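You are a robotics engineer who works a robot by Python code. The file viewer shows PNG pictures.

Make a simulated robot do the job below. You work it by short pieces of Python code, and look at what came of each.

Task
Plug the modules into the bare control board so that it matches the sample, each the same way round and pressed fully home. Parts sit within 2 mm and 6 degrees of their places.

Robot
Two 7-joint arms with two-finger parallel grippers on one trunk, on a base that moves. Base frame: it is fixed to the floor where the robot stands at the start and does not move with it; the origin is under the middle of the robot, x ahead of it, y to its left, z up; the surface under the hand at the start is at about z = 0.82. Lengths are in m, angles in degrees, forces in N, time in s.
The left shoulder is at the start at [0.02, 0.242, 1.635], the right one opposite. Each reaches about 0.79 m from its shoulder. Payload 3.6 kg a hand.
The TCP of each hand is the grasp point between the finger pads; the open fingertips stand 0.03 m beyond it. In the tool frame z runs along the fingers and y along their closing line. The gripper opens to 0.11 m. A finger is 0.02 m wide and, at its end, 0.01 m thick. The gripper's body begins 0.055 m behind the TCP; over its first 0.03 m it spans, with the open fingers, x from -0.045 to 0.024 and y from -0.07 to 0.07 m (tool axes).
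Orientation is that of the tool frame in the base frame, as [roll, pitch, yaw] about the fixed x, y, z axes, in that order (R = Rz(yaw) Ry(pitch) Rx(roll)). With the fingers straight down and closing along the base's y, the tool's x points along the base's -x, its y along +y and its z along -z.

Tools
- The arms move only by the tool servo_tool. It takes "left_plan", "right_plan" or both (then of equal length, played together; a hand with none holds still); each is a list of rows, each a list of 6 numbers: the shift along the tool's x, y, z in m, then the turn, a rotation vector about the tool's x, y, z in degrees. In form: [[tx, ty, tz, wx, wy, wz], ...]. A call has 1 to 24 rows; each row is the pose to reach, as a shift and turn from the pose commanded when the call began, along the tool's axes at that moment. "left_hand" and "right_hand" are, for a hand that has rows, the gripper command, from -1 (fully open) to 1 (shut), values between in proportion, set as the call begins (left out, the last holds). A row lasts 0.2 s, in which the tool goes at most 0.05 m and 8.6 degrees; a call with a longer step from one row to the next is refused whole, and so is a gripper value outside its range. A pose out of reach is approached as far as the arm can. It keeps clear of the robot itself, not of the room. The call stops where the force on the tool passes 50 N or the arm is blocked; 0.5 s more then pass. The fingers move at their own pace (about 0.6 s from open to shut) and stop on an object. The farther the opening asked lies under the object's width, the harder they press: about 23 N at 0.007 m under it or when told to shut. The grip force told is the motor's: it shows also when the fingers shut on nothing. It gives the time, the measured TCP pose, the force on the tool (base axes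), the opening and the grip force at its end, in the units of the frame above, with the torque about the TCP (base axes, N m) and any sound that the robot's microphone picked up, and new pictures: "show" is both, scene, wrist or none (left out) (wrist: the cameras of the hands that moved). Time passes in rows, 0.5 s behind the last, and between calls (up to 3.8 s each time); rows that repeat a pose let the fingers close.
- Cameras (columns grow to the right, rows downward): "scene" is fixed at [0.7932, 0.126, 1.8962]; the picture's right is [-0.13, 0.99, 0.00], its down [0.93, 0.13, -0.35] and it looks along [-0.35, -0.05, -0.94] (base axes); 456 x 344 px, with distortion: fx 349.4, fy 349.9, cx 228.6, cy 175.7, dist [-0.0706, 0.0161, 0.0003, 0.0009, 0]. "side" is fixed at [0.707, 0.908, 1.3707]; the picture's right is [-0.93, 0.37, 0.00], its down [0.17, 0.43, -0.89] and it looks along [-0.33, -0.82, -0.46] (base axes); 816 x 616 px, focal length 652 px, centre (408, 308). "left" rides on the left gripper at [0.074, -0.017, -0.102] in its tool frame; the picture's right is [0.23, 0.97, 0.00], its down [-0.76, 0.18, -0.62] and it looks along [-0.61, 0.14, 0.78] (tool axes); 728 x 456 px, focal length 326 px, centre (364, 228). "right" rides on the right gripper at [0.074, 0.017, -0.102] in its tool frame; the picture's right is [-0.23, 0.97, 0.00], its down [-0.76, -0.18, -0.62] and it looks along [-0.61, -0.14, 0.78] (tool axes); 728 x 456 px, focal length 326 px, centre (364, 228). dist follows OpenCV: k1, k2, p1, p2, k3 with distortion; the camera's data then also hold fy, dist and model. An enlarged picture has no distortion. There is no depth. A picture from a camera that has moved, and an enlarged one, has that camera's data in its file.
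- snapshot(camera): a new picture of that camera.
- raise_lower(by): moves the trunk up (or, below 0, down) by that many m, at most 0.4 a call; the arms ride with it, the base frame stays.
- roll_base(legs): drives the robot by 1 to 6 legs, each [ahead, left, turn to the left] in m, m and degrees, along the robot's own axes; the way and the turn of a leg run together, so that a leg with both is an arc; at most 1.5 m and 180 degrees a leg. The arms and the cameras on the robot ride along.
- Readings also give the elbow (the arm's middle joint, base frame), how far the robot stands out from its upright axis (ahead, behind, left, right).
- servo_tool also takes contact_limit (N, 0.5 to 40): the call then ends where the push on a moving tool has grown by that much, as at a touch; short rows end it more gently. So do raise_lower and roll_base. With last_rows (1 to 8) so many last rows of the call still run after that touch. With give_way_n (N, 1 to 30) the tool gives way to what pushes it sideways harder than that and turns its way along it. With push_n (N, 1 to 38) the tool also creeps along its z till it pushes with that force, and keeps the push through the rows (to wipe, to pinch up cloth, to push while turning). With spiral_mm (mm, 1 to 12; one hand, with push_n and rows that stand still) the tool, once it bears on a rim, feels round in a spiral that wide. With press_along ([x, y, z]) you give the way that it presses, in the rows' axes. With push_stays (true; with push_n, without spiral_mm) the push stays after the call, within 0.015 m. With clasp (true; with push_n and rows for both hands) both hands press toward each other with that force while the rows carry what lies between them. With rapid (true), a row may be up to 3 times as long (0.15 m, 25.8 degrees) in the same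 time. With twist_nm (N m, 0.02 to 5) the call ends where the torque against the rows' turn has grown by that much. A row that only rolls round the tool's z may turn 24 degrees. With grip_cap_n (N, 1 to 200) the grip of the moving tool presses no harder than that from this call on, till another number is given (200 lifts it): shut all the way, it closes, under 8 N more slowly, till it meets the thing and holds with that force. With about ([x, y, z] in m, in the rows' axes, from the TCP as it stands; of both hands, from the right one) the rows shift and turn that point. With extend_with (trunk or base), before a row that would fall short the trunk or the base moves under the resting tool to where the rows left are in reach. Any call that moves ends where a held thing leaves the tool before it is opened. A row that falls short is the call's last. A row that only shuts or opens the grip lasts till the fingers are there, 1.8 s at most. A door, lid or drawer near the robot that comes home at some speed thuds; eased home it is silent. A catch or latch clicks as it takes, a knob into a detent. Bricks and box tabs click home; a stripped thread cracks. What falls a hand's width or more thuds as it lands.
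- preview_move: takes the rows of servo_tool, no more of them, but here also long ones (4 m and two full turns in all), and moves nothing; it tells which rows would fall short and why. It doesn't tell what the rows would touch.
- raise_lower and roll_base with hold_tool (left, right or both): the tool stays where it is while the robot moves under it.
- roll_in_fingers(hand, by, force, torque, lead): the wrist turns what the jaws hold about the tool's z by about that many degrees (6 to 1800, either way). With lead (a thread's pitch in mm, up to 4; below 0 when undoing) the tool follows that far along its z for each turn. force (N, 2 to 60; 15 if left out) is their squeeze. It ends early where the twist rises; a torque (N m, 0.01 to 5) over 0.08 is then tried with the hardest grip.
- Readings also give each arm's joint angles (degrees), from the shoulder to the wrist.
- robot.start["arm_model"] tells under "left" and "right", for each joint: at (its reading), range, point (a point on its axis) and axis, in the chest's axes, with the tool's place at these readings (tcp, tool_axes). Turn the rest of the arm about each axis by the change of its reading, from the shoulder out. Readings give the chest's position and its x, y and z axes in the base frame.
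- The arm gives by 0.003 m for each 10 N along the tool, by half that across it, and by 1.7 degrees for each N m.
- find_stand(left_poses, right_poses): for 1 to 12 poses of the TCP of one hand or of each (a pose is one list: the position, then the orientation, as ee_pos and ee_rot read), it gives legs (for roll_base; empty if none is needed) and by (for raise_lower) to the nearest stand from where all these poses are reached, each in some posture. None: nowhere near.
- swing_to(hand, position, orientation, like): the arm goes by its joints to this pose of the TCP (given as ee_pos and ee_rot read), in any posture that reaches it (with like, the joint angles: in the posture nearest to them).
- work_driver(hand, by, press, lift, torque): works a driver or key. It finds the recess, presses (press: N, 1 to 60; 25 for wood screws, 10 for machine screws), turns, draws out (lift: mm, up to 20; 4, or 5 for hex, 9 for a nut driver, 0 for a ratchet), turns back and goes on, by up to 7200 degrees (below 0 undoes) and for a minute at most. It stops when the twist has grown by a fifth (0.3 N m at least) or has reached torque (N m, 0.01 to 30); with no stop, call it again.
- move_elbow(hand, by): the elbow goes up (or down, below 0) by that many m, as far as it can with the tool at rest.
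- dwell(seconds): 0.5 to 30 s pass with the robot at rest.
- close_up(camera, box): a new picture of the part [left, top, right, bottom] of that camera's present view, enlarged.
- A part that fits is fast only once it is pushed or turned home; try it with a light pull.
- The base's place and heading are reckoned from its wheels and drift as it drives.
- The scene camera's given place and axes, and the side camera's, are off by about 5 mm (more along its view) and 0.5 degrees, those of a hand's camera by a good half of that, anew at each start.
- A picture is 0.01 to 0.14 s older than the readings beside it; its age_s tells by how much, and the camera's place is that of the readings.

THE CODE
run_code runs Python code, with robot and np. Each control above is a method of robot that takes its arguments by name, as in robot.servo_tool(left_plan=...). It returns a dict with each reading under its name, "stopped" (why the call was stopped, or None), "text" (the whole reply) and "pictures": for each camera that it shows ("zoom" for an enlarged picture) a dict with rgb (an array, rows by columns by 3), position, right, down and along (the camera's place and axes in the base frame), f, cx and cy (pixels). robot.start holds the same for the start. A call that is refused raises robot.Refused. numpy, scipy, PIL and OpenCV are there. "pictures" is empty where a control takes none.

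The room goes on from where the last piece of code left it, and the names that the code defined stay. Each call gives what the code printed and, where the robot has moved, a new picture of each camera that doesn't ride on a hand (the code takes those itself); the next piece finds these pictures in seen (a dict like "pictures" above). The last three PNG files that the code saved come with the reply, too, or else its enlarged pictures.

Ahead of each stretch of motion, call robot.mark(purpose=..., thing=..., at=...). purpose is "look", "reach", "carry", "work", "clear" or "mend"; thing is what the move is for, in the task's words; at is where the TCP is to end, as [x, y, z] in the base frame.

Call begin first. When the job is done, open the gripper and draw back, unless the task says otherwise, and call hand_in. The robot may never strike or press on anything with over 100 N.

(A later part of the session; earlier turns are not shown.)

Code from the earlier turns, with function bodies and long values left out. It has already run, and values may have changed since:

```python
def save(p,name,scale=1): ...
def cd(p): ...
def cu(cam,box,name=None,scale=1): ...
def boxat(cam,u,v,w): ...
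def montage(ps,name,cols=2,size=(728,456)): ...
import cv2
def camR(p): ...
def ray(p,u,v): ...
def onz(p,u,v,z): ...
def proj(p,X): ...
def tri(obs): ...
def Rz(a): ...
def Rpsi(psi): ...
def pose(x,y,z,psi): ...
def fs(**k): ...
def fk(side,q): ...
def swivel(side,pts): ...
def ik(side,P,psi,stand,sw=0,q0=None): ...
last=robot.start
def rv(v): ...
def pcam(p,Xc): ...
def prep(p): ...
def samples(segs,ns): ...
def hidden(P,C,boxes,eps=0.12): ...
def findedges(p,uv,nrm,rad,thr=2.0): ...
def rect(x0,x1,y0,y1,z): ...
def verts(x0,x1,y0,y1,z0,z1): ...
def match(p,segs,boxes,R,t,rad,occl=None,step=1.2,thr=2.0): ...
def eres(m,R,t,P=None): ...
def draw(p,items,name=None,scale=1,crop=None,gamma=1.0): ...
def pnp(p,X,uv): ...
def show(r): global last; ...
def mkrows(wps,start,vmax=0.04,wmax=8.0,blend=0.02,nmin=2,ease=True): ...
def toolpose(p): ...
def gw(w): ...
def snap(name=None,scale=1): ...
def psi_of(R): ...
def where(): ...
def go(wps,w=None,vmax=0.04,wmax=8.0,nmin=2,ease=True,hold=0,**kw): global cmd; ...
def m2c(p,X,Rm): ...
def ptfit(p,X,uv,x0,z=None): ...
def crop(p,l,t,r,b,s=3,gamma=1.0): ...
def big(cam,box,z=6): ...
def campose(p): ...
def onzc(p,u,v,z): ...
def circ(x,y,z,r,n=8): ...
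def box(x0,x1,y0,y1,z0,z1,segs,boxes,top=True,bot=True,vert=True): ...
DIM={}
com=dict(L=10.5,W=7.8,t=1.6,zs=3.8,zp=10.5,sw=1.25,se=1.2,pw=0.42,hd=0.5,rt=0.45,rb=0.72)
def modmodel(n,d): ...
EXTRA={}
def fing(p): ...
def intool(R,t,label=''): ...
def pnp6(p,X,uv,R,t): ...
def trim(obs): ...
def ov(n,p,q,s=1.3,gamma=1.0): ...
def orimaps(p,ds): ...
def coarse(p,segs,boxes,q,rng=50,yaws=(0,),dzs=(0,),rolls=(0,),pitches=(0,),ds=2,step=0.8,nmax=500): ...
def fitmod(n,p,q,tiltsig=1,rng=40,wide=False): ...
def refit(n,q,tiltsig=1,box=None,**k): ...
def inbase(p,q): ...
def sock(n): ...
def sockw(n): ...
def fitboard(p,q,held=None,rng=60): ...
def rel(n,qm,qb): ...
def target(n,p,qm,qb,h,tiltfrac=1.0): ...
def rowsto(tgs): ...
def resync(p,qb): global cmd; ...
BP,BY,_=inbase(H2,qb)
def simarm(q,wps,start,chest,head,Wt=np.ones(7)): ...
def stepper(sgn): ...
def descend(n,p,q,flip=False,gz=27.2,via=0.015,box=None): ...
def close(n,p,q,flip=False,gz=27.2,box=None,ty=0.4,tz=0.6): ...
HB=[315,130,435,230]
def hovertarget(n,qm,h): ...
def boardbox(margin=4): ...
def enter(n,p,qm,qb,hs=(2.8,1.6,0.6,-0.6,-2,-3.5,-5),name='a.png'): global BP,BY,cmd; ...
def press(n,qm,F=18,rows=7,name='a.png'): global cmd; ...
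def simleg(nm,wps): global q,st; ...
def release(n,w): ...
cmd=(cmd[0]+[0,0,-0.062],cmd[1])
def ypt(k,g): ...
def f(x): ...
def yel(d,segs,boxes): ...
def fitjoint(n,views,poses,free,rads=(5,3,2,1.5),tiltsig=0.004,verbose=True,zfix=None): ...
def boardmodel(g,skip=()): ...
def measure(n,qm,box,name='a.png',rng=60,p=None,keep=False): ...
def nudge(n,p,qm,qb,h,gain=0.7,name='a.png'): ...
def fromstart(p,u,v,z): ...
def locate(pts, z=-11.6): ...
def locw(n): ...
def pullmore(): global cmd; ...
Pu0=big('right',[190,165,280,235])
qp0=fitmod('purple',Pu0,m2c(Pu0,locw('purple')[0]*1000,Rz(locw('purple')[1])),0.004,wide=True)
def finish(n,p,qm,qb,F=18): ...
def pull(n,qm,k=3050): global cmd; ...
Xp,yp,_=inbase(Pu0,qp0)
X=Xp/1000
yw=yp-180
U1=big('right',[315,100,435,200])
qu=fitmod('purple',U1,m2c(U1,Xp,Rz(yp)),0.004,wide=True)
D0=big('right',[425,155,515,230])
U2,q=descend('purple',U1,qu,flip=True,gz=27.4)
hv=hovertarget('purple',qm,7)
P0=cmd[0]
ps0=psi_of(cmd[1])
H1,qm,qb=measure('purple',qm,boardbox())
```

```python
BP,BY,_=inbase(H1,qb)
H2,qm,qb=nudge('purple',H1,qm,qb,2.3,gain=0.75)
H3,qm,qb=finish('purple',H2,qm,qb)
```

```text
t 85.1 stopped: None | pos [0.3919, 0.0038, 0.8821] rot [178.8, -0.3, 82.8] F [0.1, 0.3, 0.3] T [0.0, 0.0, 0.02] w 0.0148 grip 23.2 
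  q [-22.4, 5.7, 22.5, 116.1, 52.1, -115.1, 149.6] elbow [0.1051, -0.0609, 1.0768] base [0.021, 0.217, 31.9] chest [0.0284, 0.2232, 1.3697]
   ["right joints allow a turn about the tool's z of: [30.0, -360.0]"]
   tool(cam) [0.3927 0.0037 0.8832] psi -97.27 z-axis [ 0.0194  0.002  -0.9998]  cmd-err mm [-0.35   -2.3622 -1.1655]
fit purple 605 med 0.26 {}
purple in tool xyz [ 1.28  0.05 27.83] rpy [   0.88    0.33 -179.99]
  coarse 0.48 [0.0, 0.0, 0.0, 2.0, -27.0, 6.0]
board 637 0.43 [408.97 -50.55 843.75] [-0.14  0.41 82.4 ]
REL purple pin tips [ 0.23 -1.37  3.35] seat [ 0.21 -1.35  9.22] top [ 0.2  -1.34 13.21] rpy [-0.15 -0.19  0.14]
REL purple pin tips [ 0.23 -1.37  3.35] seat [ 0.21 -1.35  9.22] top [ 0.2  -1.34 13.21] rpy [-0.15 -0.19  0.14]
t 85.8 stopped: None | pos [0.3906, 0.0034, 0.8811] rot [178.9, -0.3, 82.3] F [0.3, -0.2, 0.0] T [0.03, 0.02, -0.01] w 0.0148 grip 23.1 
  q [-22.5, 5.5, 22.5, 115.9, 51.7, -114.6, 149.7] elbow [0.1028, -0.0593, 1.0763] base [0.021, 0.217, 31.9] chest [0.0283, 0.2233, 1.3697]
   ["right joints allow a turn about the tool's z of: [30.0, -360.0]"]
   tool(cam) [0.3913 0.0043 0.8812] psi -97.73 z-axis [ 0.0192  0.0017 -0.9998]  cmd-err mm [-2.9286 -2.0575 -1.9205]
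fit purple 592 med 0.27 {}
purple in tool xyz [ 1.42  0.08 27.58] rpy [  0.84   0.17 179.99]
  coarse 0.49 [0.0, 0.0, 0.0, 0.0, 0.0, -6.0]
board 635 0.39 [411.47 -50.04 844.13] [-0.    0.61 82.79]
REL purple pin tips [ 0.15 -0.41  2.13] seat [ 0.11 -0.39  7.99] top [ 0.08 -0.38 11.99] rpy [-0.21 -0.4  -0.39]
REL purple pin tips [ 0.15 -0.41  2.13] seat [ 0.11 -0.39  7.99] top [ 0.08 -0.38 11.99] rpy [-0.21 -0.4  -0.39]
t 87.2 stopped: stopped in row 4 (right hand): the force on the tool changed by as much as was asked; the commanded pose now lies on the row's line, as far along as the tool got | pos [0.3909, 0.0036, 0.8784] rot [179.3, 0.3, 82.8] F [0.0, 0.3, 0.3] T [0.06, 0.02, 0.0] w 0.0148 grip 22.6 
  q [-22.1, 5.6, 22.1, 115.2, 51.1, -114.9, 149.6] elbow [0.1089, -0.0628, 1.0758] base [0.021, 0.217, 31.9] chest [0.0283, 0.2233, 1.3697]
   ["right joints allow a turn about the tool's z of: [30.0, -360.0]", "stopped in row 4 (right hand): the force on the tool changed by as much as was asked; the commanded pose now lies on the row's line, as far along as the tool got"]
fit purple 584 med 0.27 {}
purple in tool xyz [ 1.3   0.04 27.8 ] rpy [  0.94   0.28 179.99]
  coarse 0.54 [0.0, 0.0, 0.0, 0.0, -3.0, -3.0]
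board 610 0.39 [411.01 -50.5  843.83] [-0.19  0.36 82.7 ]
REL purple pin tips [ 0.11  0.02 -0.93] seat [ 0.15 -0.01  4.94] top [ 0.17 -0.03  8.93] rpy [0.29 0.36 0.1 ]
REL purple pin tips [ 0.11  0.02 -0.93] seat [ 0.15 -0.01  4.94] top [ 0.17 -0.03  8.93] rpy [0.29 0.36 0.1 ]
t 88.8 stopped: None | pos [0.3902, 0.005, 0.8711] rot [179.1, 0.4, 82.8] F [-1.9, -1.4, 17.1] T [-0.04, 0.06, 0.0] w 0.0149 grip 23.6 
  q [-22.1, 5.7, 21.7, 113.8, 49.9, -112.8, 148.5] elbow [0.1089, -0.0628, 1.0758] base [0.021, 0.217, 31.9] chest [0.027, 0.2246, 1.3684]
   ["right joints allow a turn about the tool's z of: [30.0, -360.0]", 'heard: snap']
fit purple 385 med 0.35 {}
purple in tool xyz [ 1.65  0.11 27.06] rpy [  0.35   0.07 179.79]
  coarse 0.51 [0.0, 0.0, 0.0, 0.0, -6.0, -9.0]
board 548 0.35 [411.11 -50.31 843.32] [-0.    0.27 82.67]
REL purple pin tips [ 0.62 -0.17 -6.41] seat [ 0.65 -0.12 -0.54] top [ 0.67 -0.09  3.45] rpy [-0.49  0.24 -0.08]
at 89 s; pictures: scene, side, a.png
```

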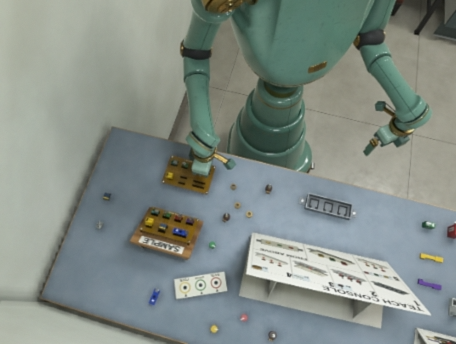

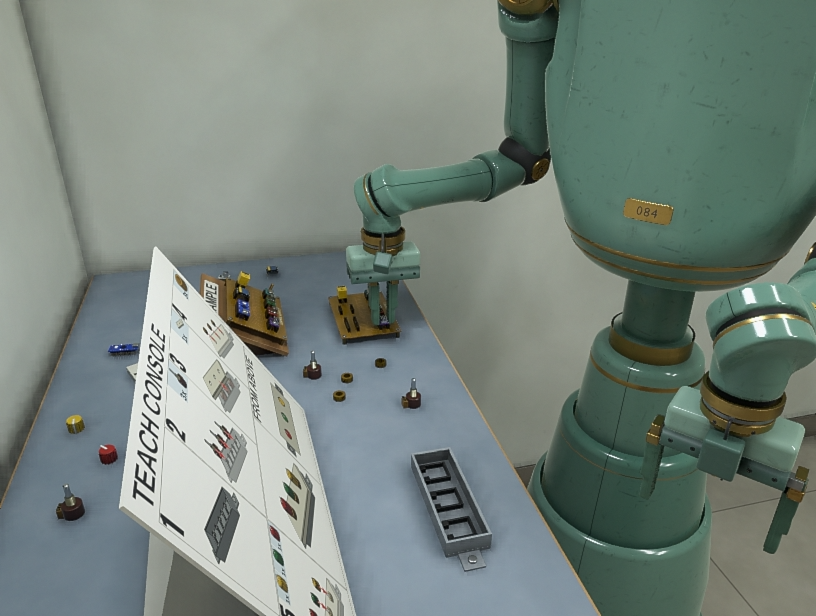

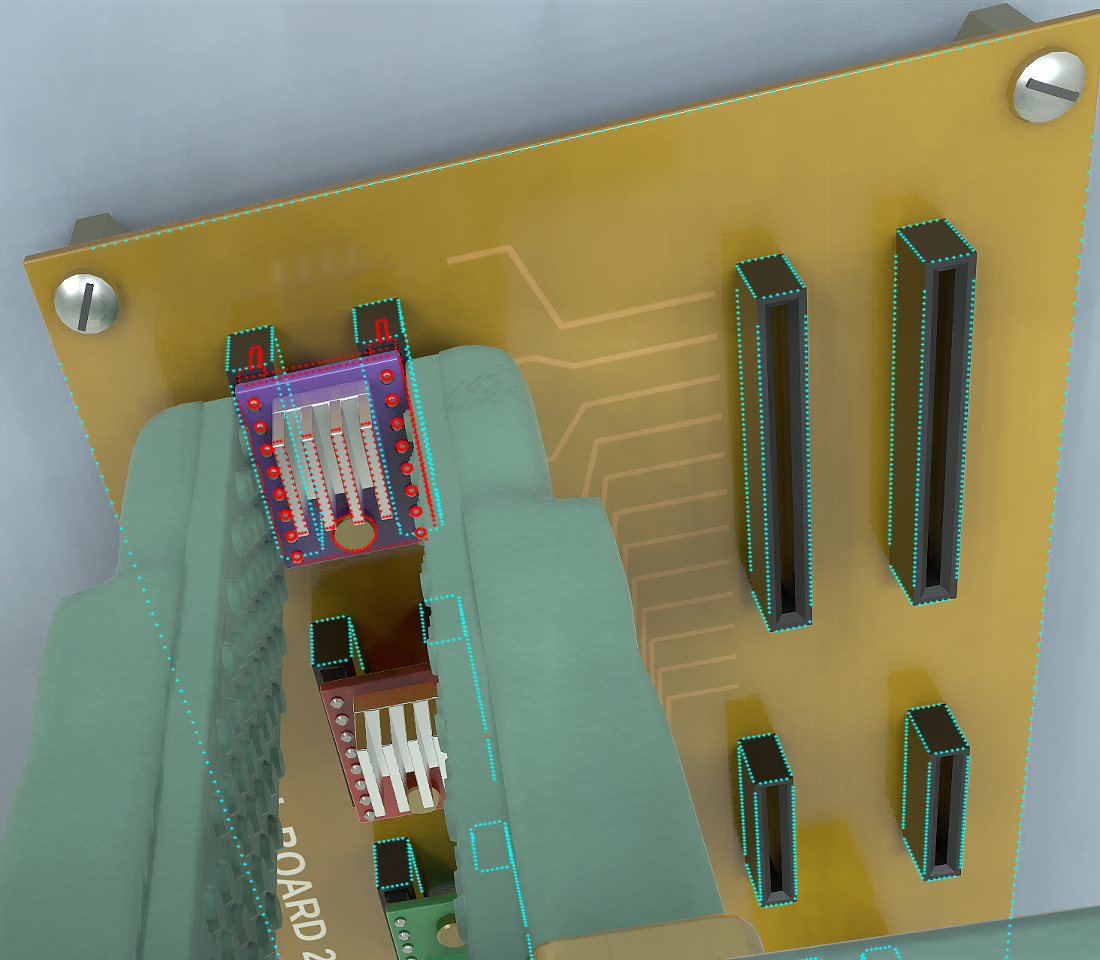

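```python
qm=fitmod('purple',H3,qm,rng=14); Rr,tr,tip=rel('purple',qm,qb); assert tr[2]<4.1
assert pull('purple',qm)
release('purple',0.036)
X,yd=locw('display'); X=X+[-0.002,-0.001,0]; yw=yd-180
robot.mark(purpose='reach',thing='display module',at=(X+[0,0,0.0272]).round(4).tolist())
P0=cmd[0]; hv=X+[0,0,0.05]
r=go([(P0+[0,0,0.03],-97.3),(P0+[0.008,-0.02,0.043],-97.2),(hv+[-0.008,0.02,0.025],yw),(hv,yw)],vmax=0.035,hold=1)
D1=big('right',[305,100,445,200])
montage([cv2.resize(p['rgb'],None,fx=s,fy=s,interpolation=cv2.INTER_CUBIC) for p,s in((D1,1.15),(D0,1.5))],'a.png',size=(966,690))
```

```text
coarse 0.34 [0.0, 0.0, 0.0, 0.0, 2.0, 6.0]
fit purple 540 med 0.25 {}
purple in tool xyz [ 1.11  0.   27.33] rpy [  0.9   -0.07 179.86]
REL purple pin tips [ 0.11  0.03 -6.67] seat [ 0.12  0.02 -0.81] top [0.12 0.02 3.19] rpy [ 0.06  0.1  -0.01]
t 89.6 stopped: None | pos [0.3904, 0.005, 0.8713] rot [179.5, 0.5, 82.7] F [-2.8, -1.3, -1.3] T [-0.02, 0.1, 0.01] w 0.0148 grip 22.7 
  q [-21.9, 5.5, 21.8, 114.0, 50.2, -113.7, 148.9] elbow [0.1096, -0.0618, 1.0755] base [0.021, 0.217, 31.9] chest [0.0271, 0.2235, 1.3694]
   ["right joints allow a turn about the tool's z of: [30.0, -360.0]"]
fit purple 519 med 0.25 {}
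purple in tool xyz [ 1.07 -0.   27.37] rpy [  0.88  -0.02 179.82]
  coarse 0.53 [0.0, 0.0, 0.0, 0.0, 0.0, -3.0]
board 550 0.37 [411.18 -50.21 844.5 ] [-0.38  0.2  82.69]
REL purple pin tips [ 0.05  0.07 -6.55] seat [ 0.08  0.02 -0.68] top [ 0.09 -0.01  3.31] rpy [ 0.42  0.22 -0.06]
t 89.9 stopped: None | pos [0.3904, 0.005, 0.8714] rot [179.5, 0.4, 82.7] F [-3.2, 0.1, -5.2] T [0.04, 0.08, -0.01] w 0.0148 grip 23.7 
  q [-21.9, 5.5, 21.8, 114.0, 50.3, -113.7, 148.9] elbow [0.1096, -0.0618, 1.0755] base [0.021, 0.217, 31.9] chest [0.027, 0.2235, 1.3695]
   ["right joints allow a turn about the tool's z of: [30.0, -360.0]"]
t 90.9 stopped: None | pos [0.3907, 0.005, 0.8712] rot [179.6, 0.4, 82.7] F [0.4, 0.0, 0.4] T [0.05, 0.01, 0.03] w 0.0356 grip 0.1 
  q [-21.8, 5.5, 21.8, 113.8, 50.3, -113.7, 148.8] elbow [0.1096, -0.0618, 1.0755] base [0.021, 0.217, 31.9] chest [0.0271, 0.2238, 1.3696]
   ["right joints allow a turn about the tool's z of: [30.0, -360.0]"]
t 94.3 stopped: None | pos [0.5192, -0.3031, 0.8807] rot [-179.9, 0.0, 84.2] F [-0.8, -0.4, -0.7] T [0.03, -0.03, 0.0] w 0.0356 grip 0.1 
  q [-7.3, 41.4, 44.8, 51.9, 64.5, -95.1, 99.0] elbow [0.2754, -0.169, 1.1494] base [0.021, 0.217, 31.9] chest [0.0272, 0.2236, 1.3696]
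   ["right joints allow a turn about the tool's z of: [120.0, -270.0]"]
   tool(cam) [ 0.521  -0.3023  0.882 ] psi -95.83 z-axis [-0.0014 -0.0026 -1.    ]  cmd-err mm [ 2.6664 -1.7336 -0.9515]
at 94 s; pictures: scene, side, a.png
```

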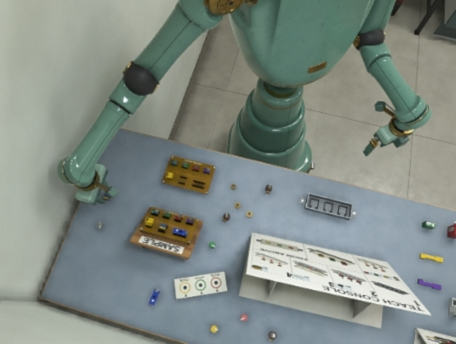

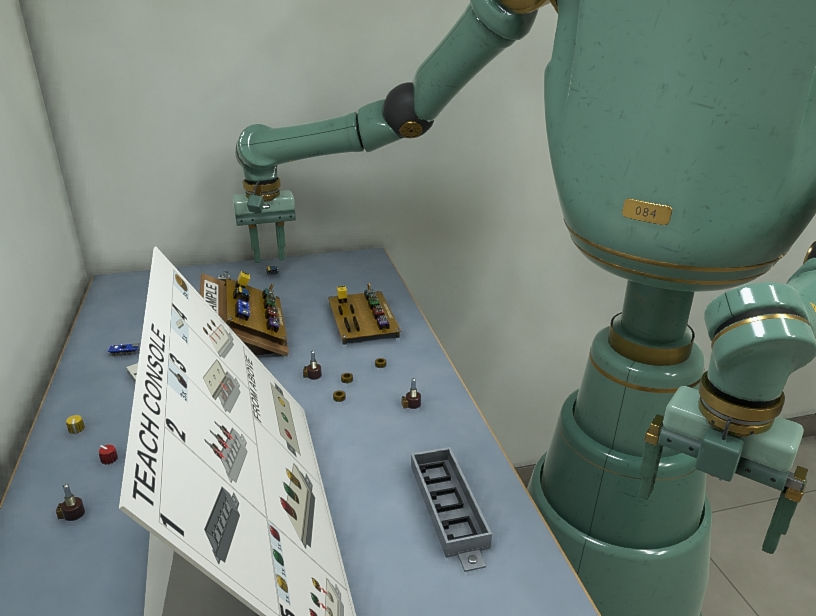

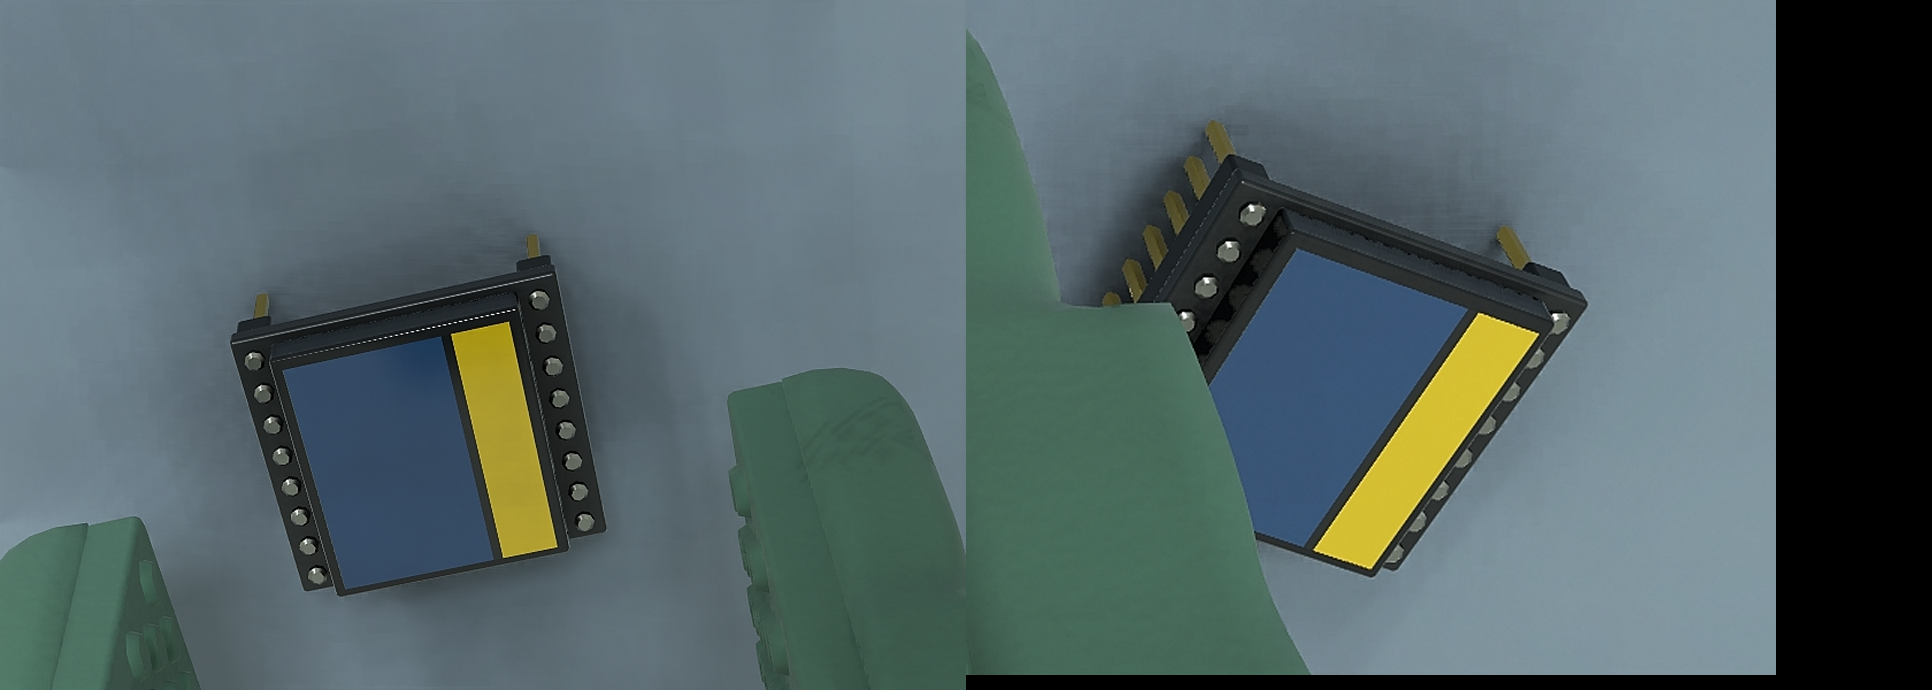

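```python
def disp(d,segs,boxes):
    segs+=rect(-d['gx'],d['gx'],d['y0'],d['y1'],d['gh'])+rect(-d['gx'],d['gx'],d['y2'],d['y3'],d['gh']); boxes.append(((-d['gx']-0.6,d['y0']-0.8,0),(d['gx']+0.6,d['y3']+0.8,d['gh']-0.05)))
EXTRA['display']=disp
x=ptfit(D1,[(8.89,10.16,.87),(-8.89,10.16,.87),(8.89,-10.16,.87),(-8.89,-10.16,.87)],np.array([(254,362),(317,577),(540,301),(586,523)])/1.15,[517,-300,831,84]); q1=m2c(D1,x[:3],Rz(x[3]))
x=ptfit(D0,[(8.89,10.16,.87),(3.81,10.16,.87),(8.89,-10.16,.87),(-8.89,-10.16,.87)],(np.array([(1254,215),(1207,288),(1560,324),(1396,556)])-[966,0])/1.5,[517,-300,831,84]); q0=m2c(D0,x[:3],Rz(x[3]))
T_=lambda a,b: trim([(D1,q1,np.array(a)/1.15),(D0,q0,(np.array(b)-[966,0])/1.5)])
c=[T_((510,322),(1539,334)),T_((451,334),(1479,313)),T_((441,337),(1469,310)),T_((282,371),(1297,249))]; print(c)
DIM['display']={k:DIM['teal'][k] for k in com}; DIM['display'].update(W=11.6,gx=np.mean([a[0] for a in c]),gh=np.mean([a[2] for a in c]),y0=c[0][1],y1=c[1][1],y2=c[2][1],y3=c[3][1])
(q1,q0),d=fitjoint('display',[D1,D0],[q1,q0],['L','W','gx','gh','y0','y1','y2','y3'],rads=(4,3,2,1.5)); DIM['display']=d; intool(*q1); print(inbase(D1,q1)[:2])
montage([ov('display',D1,q1,1.15),ov('display',D0,q0,1.5)],'a.png',size=(966,690))
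```

```text
ptfit [ 516.2718 -299.6198  832.8182   83.9975] max res 0.46
ptfit [ 517.9404 -298.0914  834.4172   84.5713] max res 1.1
[array([ 8.7725, -7.9607,  3.0486]), array([ 8.8653, -3.876 ,  3.1948]), array([ 8.8684, -3.1737,  3.3008]), array([8.9212, 8.0345, 3.3307])]
fit display 1248 med 0.25 {'L': 10.37, 'W': 11.57, 'gx': 9.0, 'gh': 3.14, 'y0': -7.97, 'y1': -3.92, 'y2': -3.22, 'y3': 8.03}
 in tool xyz [ 0.4  -2.24 50.48] rpy [ -0.19   0.05 179.95]
(array([ 516.1824, -299.8913,  832.4897]), 84.0808270718068)
at 94 s; pictures: a.png
```

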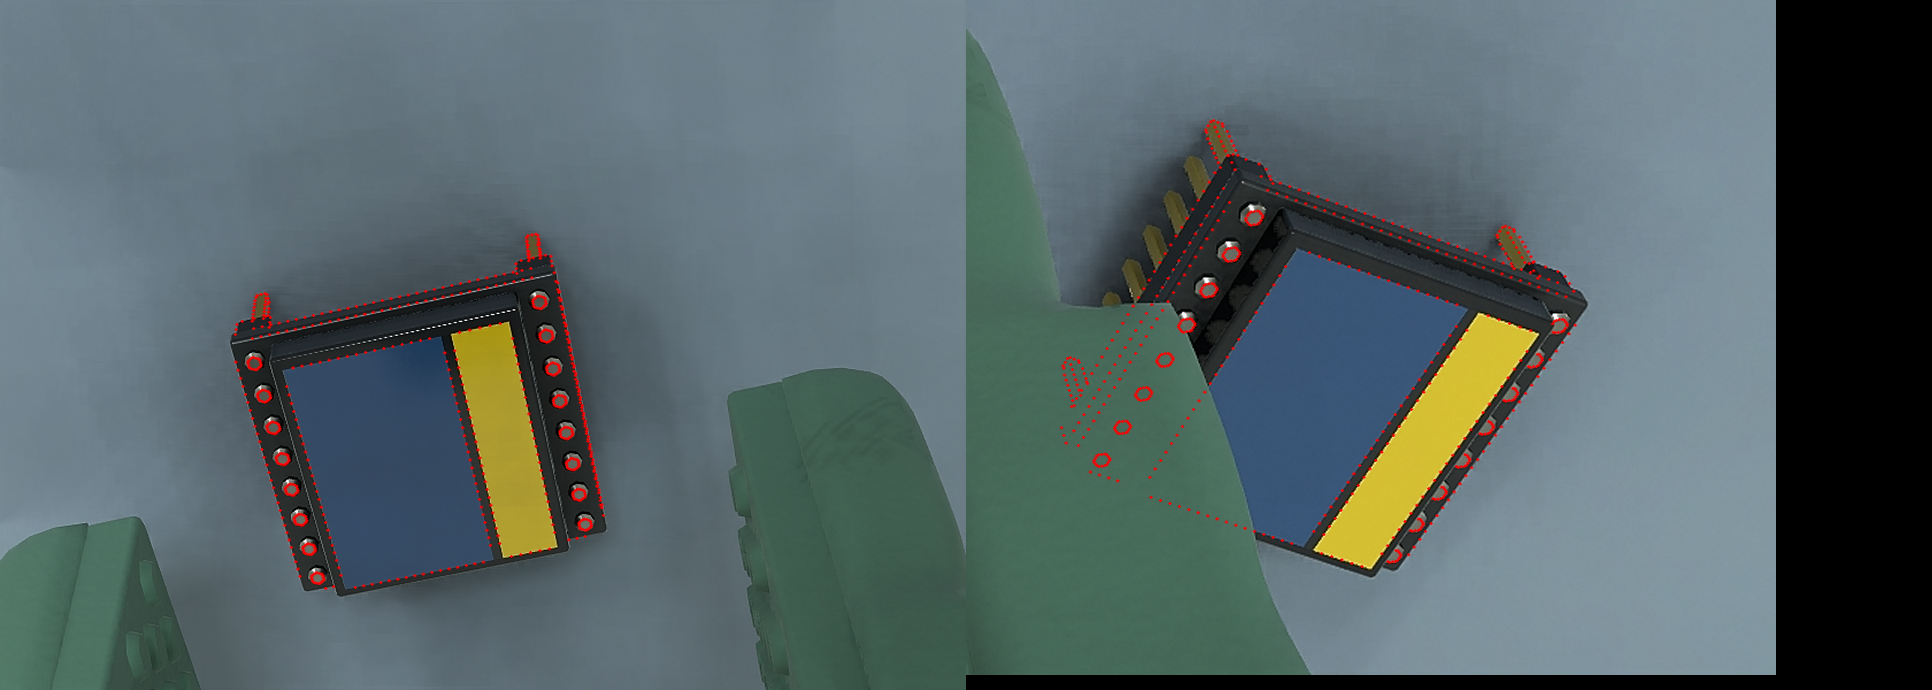

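```python
def descend(n,p,q,flip=False,gz=27.2,via=0.015,box=None,gain=0.75):
    X,yw,_=inbase(p,q); gp=(X+[0,0,gz])/1000; ps=yw+(180 if flip else 0)
    e=gp[:2]-cmd[0][:2]; gp[:2]-=np.clip((1-gain)*e,-0.0008,0.0008)
    robot.mark(purpose='reach',thing=n+' module',at=gp.round(4).tolist())
    go([(gp+[0,0,via],ps),(gp,ps)],vmax=0.012,hold=1)
    p=big('right',box or HB); q=fitmod(n,p,m2c(p,X,Rz(yw)),0.004); return p,q
def close(n,p,q,flip=False,gz=27.2,box=None,ty=0.55,tz=0.6):
    X,yw,_=inbase(p,q); gp=(X+[0,0,gz])/1000; ps=yw+(180 if flip else 0); e=cmd[1].T@(gp-cmd[0])*1000; print('err',e)
    assert np.abs(e).max()<3.5
    if abs(e[1])>ty or abs(e[2])>tz:
        go([(cmd[0]+cmd[1]@(e*[0.5,0.8,1])/1000,ps)],ease=False,nmin=1,hold=1); p=big('right',box or HB); q=fitmod(n,p,m2c(p,X,Rz(yw)),0.004)
    show(robot.servo_tool(right_plan=[[0]*6],right_hand=1.0,grip_cap_n=6))
    p2_,q2_=refit(n,q,box=box); s=min(1.3,960/p['rgb'].shape[1]); montage([ov(n,p,q,s),ov(n,p2_,q2_,s)],'a.png',size=(int(p['rgb'].shape[1]*s),int(p['rgb'].shape[0]*s))); return p2_,q2_
D2,q=descend('display',D1,q1,flip=True,gz=27.2)
D3,qm=close('display',D2,q,flip=True,ty=0.8)
```

```text
t 95.4 stopped: None | pos [0.5159, -0.3019, 0.8569] rot [-179.8, 0.0, 84.4] F [0.1, -0.1, 0.3] T [-0.01, 0.03, 0.01] w 0.0356 grip 0.0 
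  q [-5.4, 41.2, 42.9, 46.2, 62.1, -89.2, 94.8] elbow [0.2823, -0.1626, 1.1453] base [0.021, 0.217, 31.9] chest [0.0272, 0.2236, 1.3696]
   ["right joints allow a turn about the tool's z of: [120.0, -270.0]"]
   tool(cam) [ 0.5157 -0.3021  0.8591] psi -95.84 z-axis [-0.0026  0.0008 -1.    ]  cmd-err mm [-1.0314 -2.056  -0.5837]
  coarse 0.45 [0.0, 0.0, 0.0, 0.0, 36.0, -6.0]
fit display 846 med 0.25 {}
display in tool xyz [-0.08  2.07 27.31] rpy [ -0.13   0.1  179.9 ]
err [-0.0776  2.0716  0.1112]
t 95.9 stopped: None | pos [0.5161, -0.3021, 0.8565] rot [-179.9, -0.1, 84.2] F [-0.9, -0.9, -0.4] T [-0.02, -0.02, 0.0] w 0.0356 grip 0.0 
  q [-5.2, 41.3, 42.8, 46.0, 62.0, -89.1, 94.7] elbow [0.2823, -0.1626, 1.1453] base [0.021, 0.217, 31.9] chest [0.0272, 0.2236, 1.3696]
   ["right joints allow a turn about the tool's z of: [120.0, -270.0]"]
   tool(cam) [ 0.5159 -0.3023  0.8588] psi -95.85 z-axis [-0.0032  0.     -1.    ]  cmd-err mm [-2.4478 -2.0216 -0.8021]
  coarse 0.45 [0.0, 0.0, 0.0, 0.0, 18.0, -4.0]
fit display 847 med 0.25 {}
display in tool xyz [ 0.07  1.8  27.01] rpy [ -0.16   0.08 179.91]
t 97.4 stopped: None | pos [0.5164, -0.3016, 0.8576] rot [-179.8, 0.0, 84.0] F [0.4, -0.1, -0.3] T [0.0, 0.02, 0.02] w 0.0231 grip 4.7 
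  q [-4.9, 41.4, 42.7, 45.7, 61.9, -89.1, 95.1] elbow [0.2828, -0.1638, 1.1488] base [0.021, 0.217, 31.9] chest [0.0272, 0.2236, 1.3696]
   ["right joints allow a turn about the tool's z of: [120.0, -270.0]"]
  coarse 0.48 [0.0, 0.0, 0.0, 0.0, -24.0, 8.0]
fit display 692 med 0.25 {}
display in tool xyz [ 0.42  0.05 26.11] rpy [  0.22  -0.26 179.85]
at 97 s; pictures: scene, side, a.png
```

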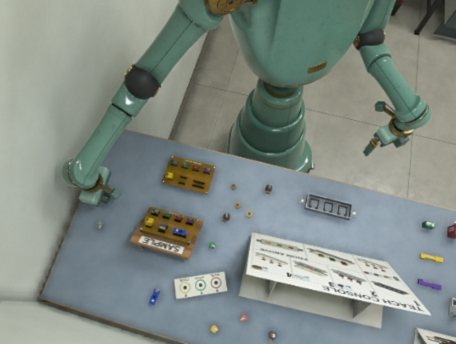

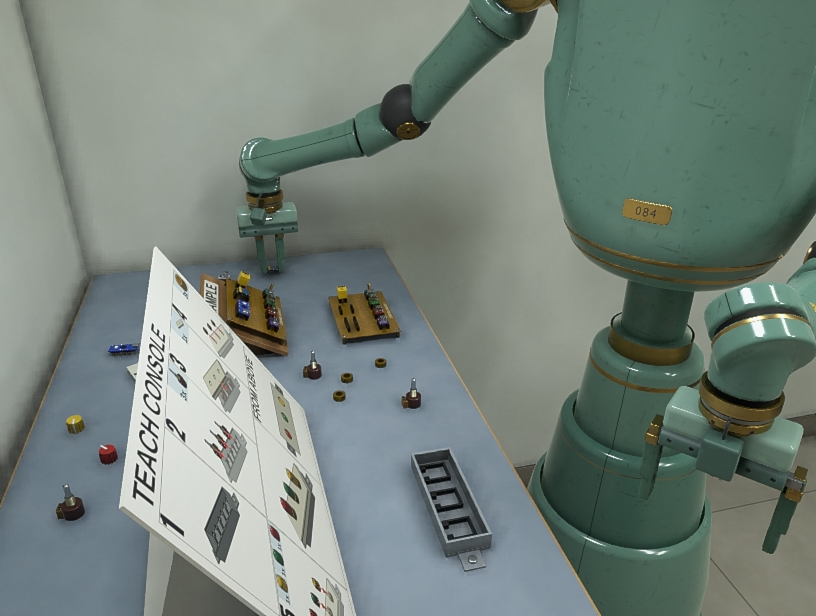

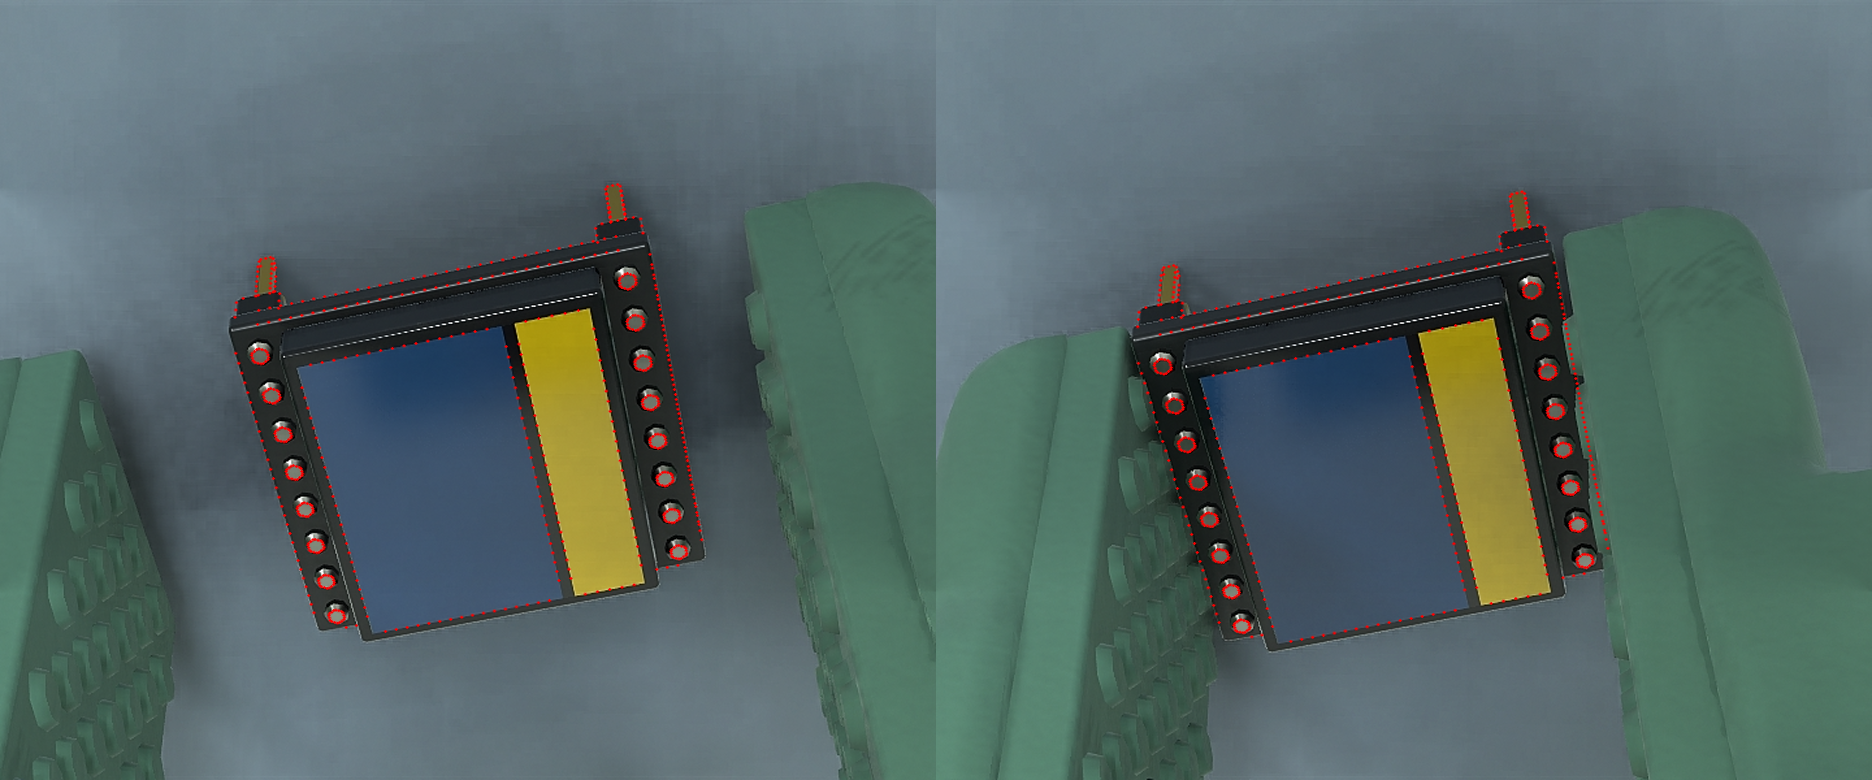

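```python
BP=np.array([410.2,-50.6,843.3])
hv=hovertarget('display',qm,7); P0=cmd[0]; ps0=psi_of(cmd[1]); print(hv[0],psi_of(hv[1]))
robot.mark(purpose='carry',thing='display module',at=(hv[0]-[0,0,0.0132]).round(4).tolist())
r=go([(P0+[0,0,0.025],ps0),(P0+[-0.008,0.025,0.057],ps0),(hv[0]+[0.003,-0.01,0.029],BY-180),(hv[0]+[0,0,0.014],BY-180),hv],vmax=0.03,hold=2,grip_cap_n=200,right_hand=1.0)
H1,qm,qb=measure('display',qm,boardbox())
```

```text
[ 0.4353 -0.0662  0.8863] -97.060846893544
t 100.3 stopped: None | pos [0.4311, -0.0705, 0.884] rot [179.8, 0.2, 82.9] F [-0.6, -0.6, 0.2] T [0.01, -0.01, 0.01] w 0.0225 grip 21.9 
  q [-19.1, 12.6, 32.4, 106.8, 59.9, -115.8, 141.3] elbow [0.1404, -0.0883, 1.0782] base [0.021, 0.217, 31.9] chest [0.0271, 0.2237, 1.3696]
   ["right joints allow a turn about the tool's z of: [50.0, -340.0]"]
   tool(cam) [ 0.4334 -0.0691  0.8845] psi -97.25 z-axis [ 0.0027 -0.0036 -1.    ]  cmd-err mm [-1.923 -2.961 -1.783]
fit display 628 med 0.24 {}
display in tool xyz [ 0.43  0.04 26.18] rpy [  0.29  -0.27 179.84]
  coarse 0.44 [0.0, 0.0, 0.0, -2.0, 9.0, -18.0]
board 571 0.37 [411.58 -49.2  843.91] [-0.27  0.3  82.76]
REL display pin tips [-1.57  1.17  6.13] seat [-1.6   1.14 12.  ] top [-1.62  1.11 15.99] rpy [ 0.34 -0.3   0.02]
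at 100 s; pictures: scene, side, a.png
```

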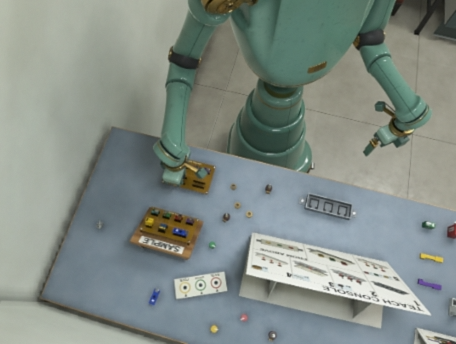

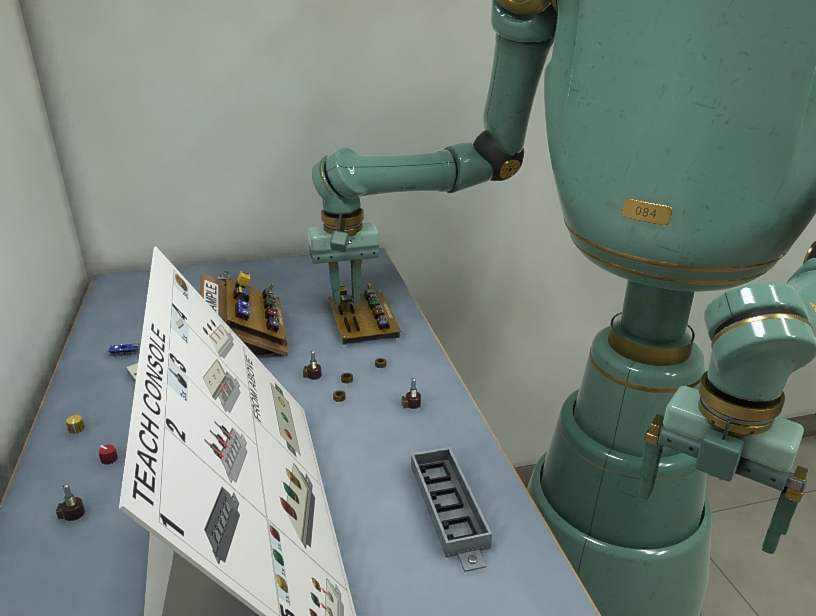

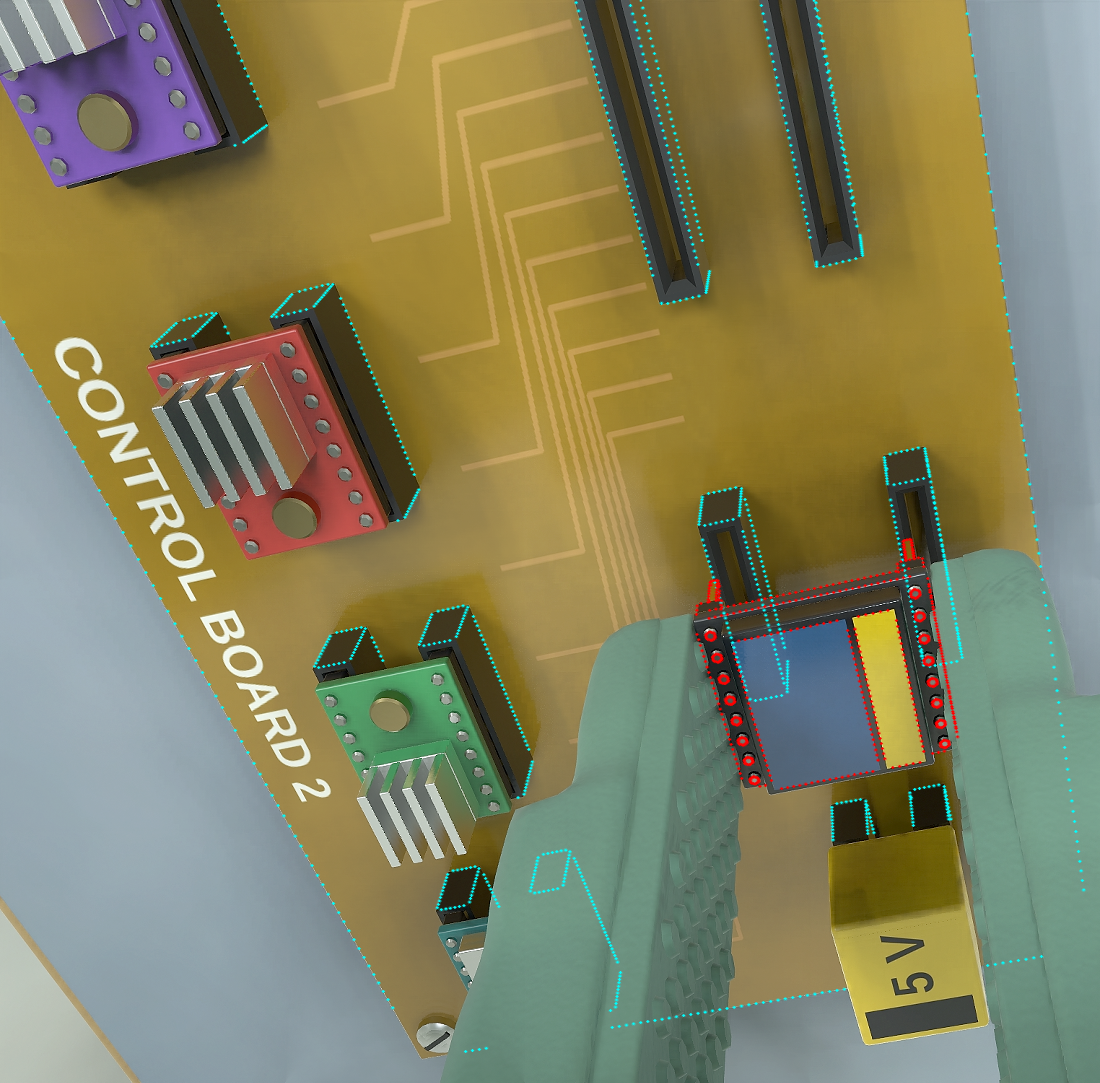

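```python
BP,BY,_=inbase(H1,qb)
H2,qm,qb=nudge('display',H1,qm,qb,1.8,gain=0.65)
H3,qm,qb=finish('display',H2,qm,qb,F=19)
```

```text
t 101.0 stopped: None | pos [0.4331, -0.0664, 0.8793] rot [179.7, 0.7, 82.9] F [1.0, -1.3, 0.0] T [-0.02, 0.01, -0.02] w 0.0225 grip 22.5 
  q [-18.7, 12.4, 31.6, 106.1, 58.4, -114.8, 141.2] elbow [0.1442, -0.0853, 1.0783] base [0.021, 0.217, 31.9] chest [0.0272, 0.2237, 1.3696]
   ["right joints allow a turn about the tool's z of: [50.0, -340.0]"]
   tool(cam) [ 0.4335 -0.0673  0.8802] psi -97.16 z-axis [ 0.0018 -0.011  -0.9999]  cmd-err mm [-2.5744 -2.1865 -1.6947]
fit display 626 med 0.25 {}
display in tool xyz [ 0.44  0.04 26.16] rpy [  0.29  -0.27 179.87]
  coarse 0.47 [0.0, 0.0, 0.0, 2.0, 9.0, 21.0]
board 536 0.31 [411.47 -51.1  844.08] [-0.39  0.07 82.77]
REL display pin tips [1.37 0.55 1.63] seat [1.39 0.52 7.5 ] top [ 1.4   0.51 11.49] rpy [0.25 0.12 0.03]
REL display pin tips [1.37 0.55 1.63] seat [1.39 0.52 7.5 ] top [ 1.4   0.51 11.49] rpy [0.25 0.12 0.03]
t 101.7 stopped: None | pos [0.4336, -0.0677, 0.8792] rot [179.3, 0.5, 82.8] F [0.7, 0.9, 0.1] T [0.04, 0.03, 0.04] w 0.0225 grip 21.6 
  q [-19.1, 12.4, 31.7, 106.3, 57.9, -113.8, 140.6] elbow [0.1431, -0.0857, 1.0775] base [0.021, 0.217, 31.9] chest [0.0271, 0.2237, 1.3696]
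   ["right joints allow a turn about the tool's z of: [50.0, -340.0]"]
   tool(cam) [ 0.4333 -0.0672  0.8805] psi -97.23 z-axis [ 0.011  -0.0125 -0.9999]  cmd-err mm [-3.0037 -2.8273 -0.9207]
fit display 620 med 0.24 {}
display in tool xyz [ 0.46  0.05 26.13] rpy [  0.21  -0.24 179.88]
  coarse 0.51 [0.0, 0.0, 0.0, 0.0, -3.0, -3.0]
board 565 0.38 [411.53 -48.98 843.98] [-0.13  0.01 82.75]
REL display pin tips [0.09 0.02 1.4 ] seat [0.1  0.05 7.27] top [ 0.11  0.07 11.26] rpy [-0.3   0.11  0.03]
REL display pin tips [0.09 0.02 1.4 ] seat [0.1  0.05 7.27] top [ 0.11  0.07 11.26] rpy [-0.3   0.11  0.03]
t 103.3 stopped: stopped in row 5 (right hand): the force on the tool changed by as much as was asked; the commanded pose now lies on the row's line, as far along as the tool got | pos [0.4328, -0.0677, 0.8764] rot [179.9, 0.3, 82.8] F [-0.4, 0.4, 0.5] T [-0.02, 0.01, 0.01] w 0.0225 grip 22.0 
  q [-18.7, 12.6, 31.8, 105.3, 58.5, -114.1, 140.4] elbow [0.1443, -0.084, 1.0776] base [0.021, 0.217, 31.9] chest [0.027, 0.2238, 1.3696]
   ["right joints allow a turn about the tool's z of: [50.0, -340.0]", "stopped in row 5 (right hand): the force on the tool changed by as much as was asked; the commanded pose now lies on the row's line, as far along as the tool got"]
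fit display 611 med 0.23 {}
display in tool xyz [ 0.38  0.03 26.27] rpy [  0.45  -0.18 179.82]
  coarse 0.45 [0.0, 0.0, 0.0, 0.0, 0.0, -3.0]
board 517 0.3 [411.6  -49.2  843.35] [-0.38  0.24 82.68]
REL display pin tips [-0.05  0.08 -1.04] seat [-0.07  0.03  4.82] top [-0.08 -0.01  8.82] rpy [ 0.49 -0.16  0.01]
REL display pin tips [-0.05  0.08 -1.04] seat [-0.07  0.03  4.82] top [-0.08 -0.01  8.82] rpy [ 0.49 -0.16  0.01]
t 105.0 stopped: None | pos [0.4333, -0.0677, 0.8715] rot [179.9, 0.2, 82.8] F [-3.6, -0.7, 18.2] T [0.1, 0.15, 0.02] w 0.0225 grip 22.4 
  q [-18.5, 12.7, 31.5, 104.0, 57.7, -112.5, 139.3] elbow [0.1473, -0.0847, 1.0781] base [0.021, 0.217, 31.9] chest [0.0259, 0.2249, 1.3698]
   ["right joints allow a turn about the tool's z of: [50.0, -340.0]", 'heard: snap']
fit display 552 med 0.22 {}
display in tool xyz [ 0.47  0.04 26.11] rpy [  0.23  -0.26 179.87]
  coarse 0.49 [0.0, 0.0, 0.0, 0.0, 0.0, 0.0]
board 494 0.3 [411.55 -49.19 844.11] [-0.35  0.29 82.65]
REL display pin tips [ 0.1   0.02 -5.98] seat [ 0.07 -0.   -0.11] top [ 0.05 -0.02  3.88] rpy [ 0.24 -0.3   0.09]
at 105 s; pictures: scene, side, a.png
```

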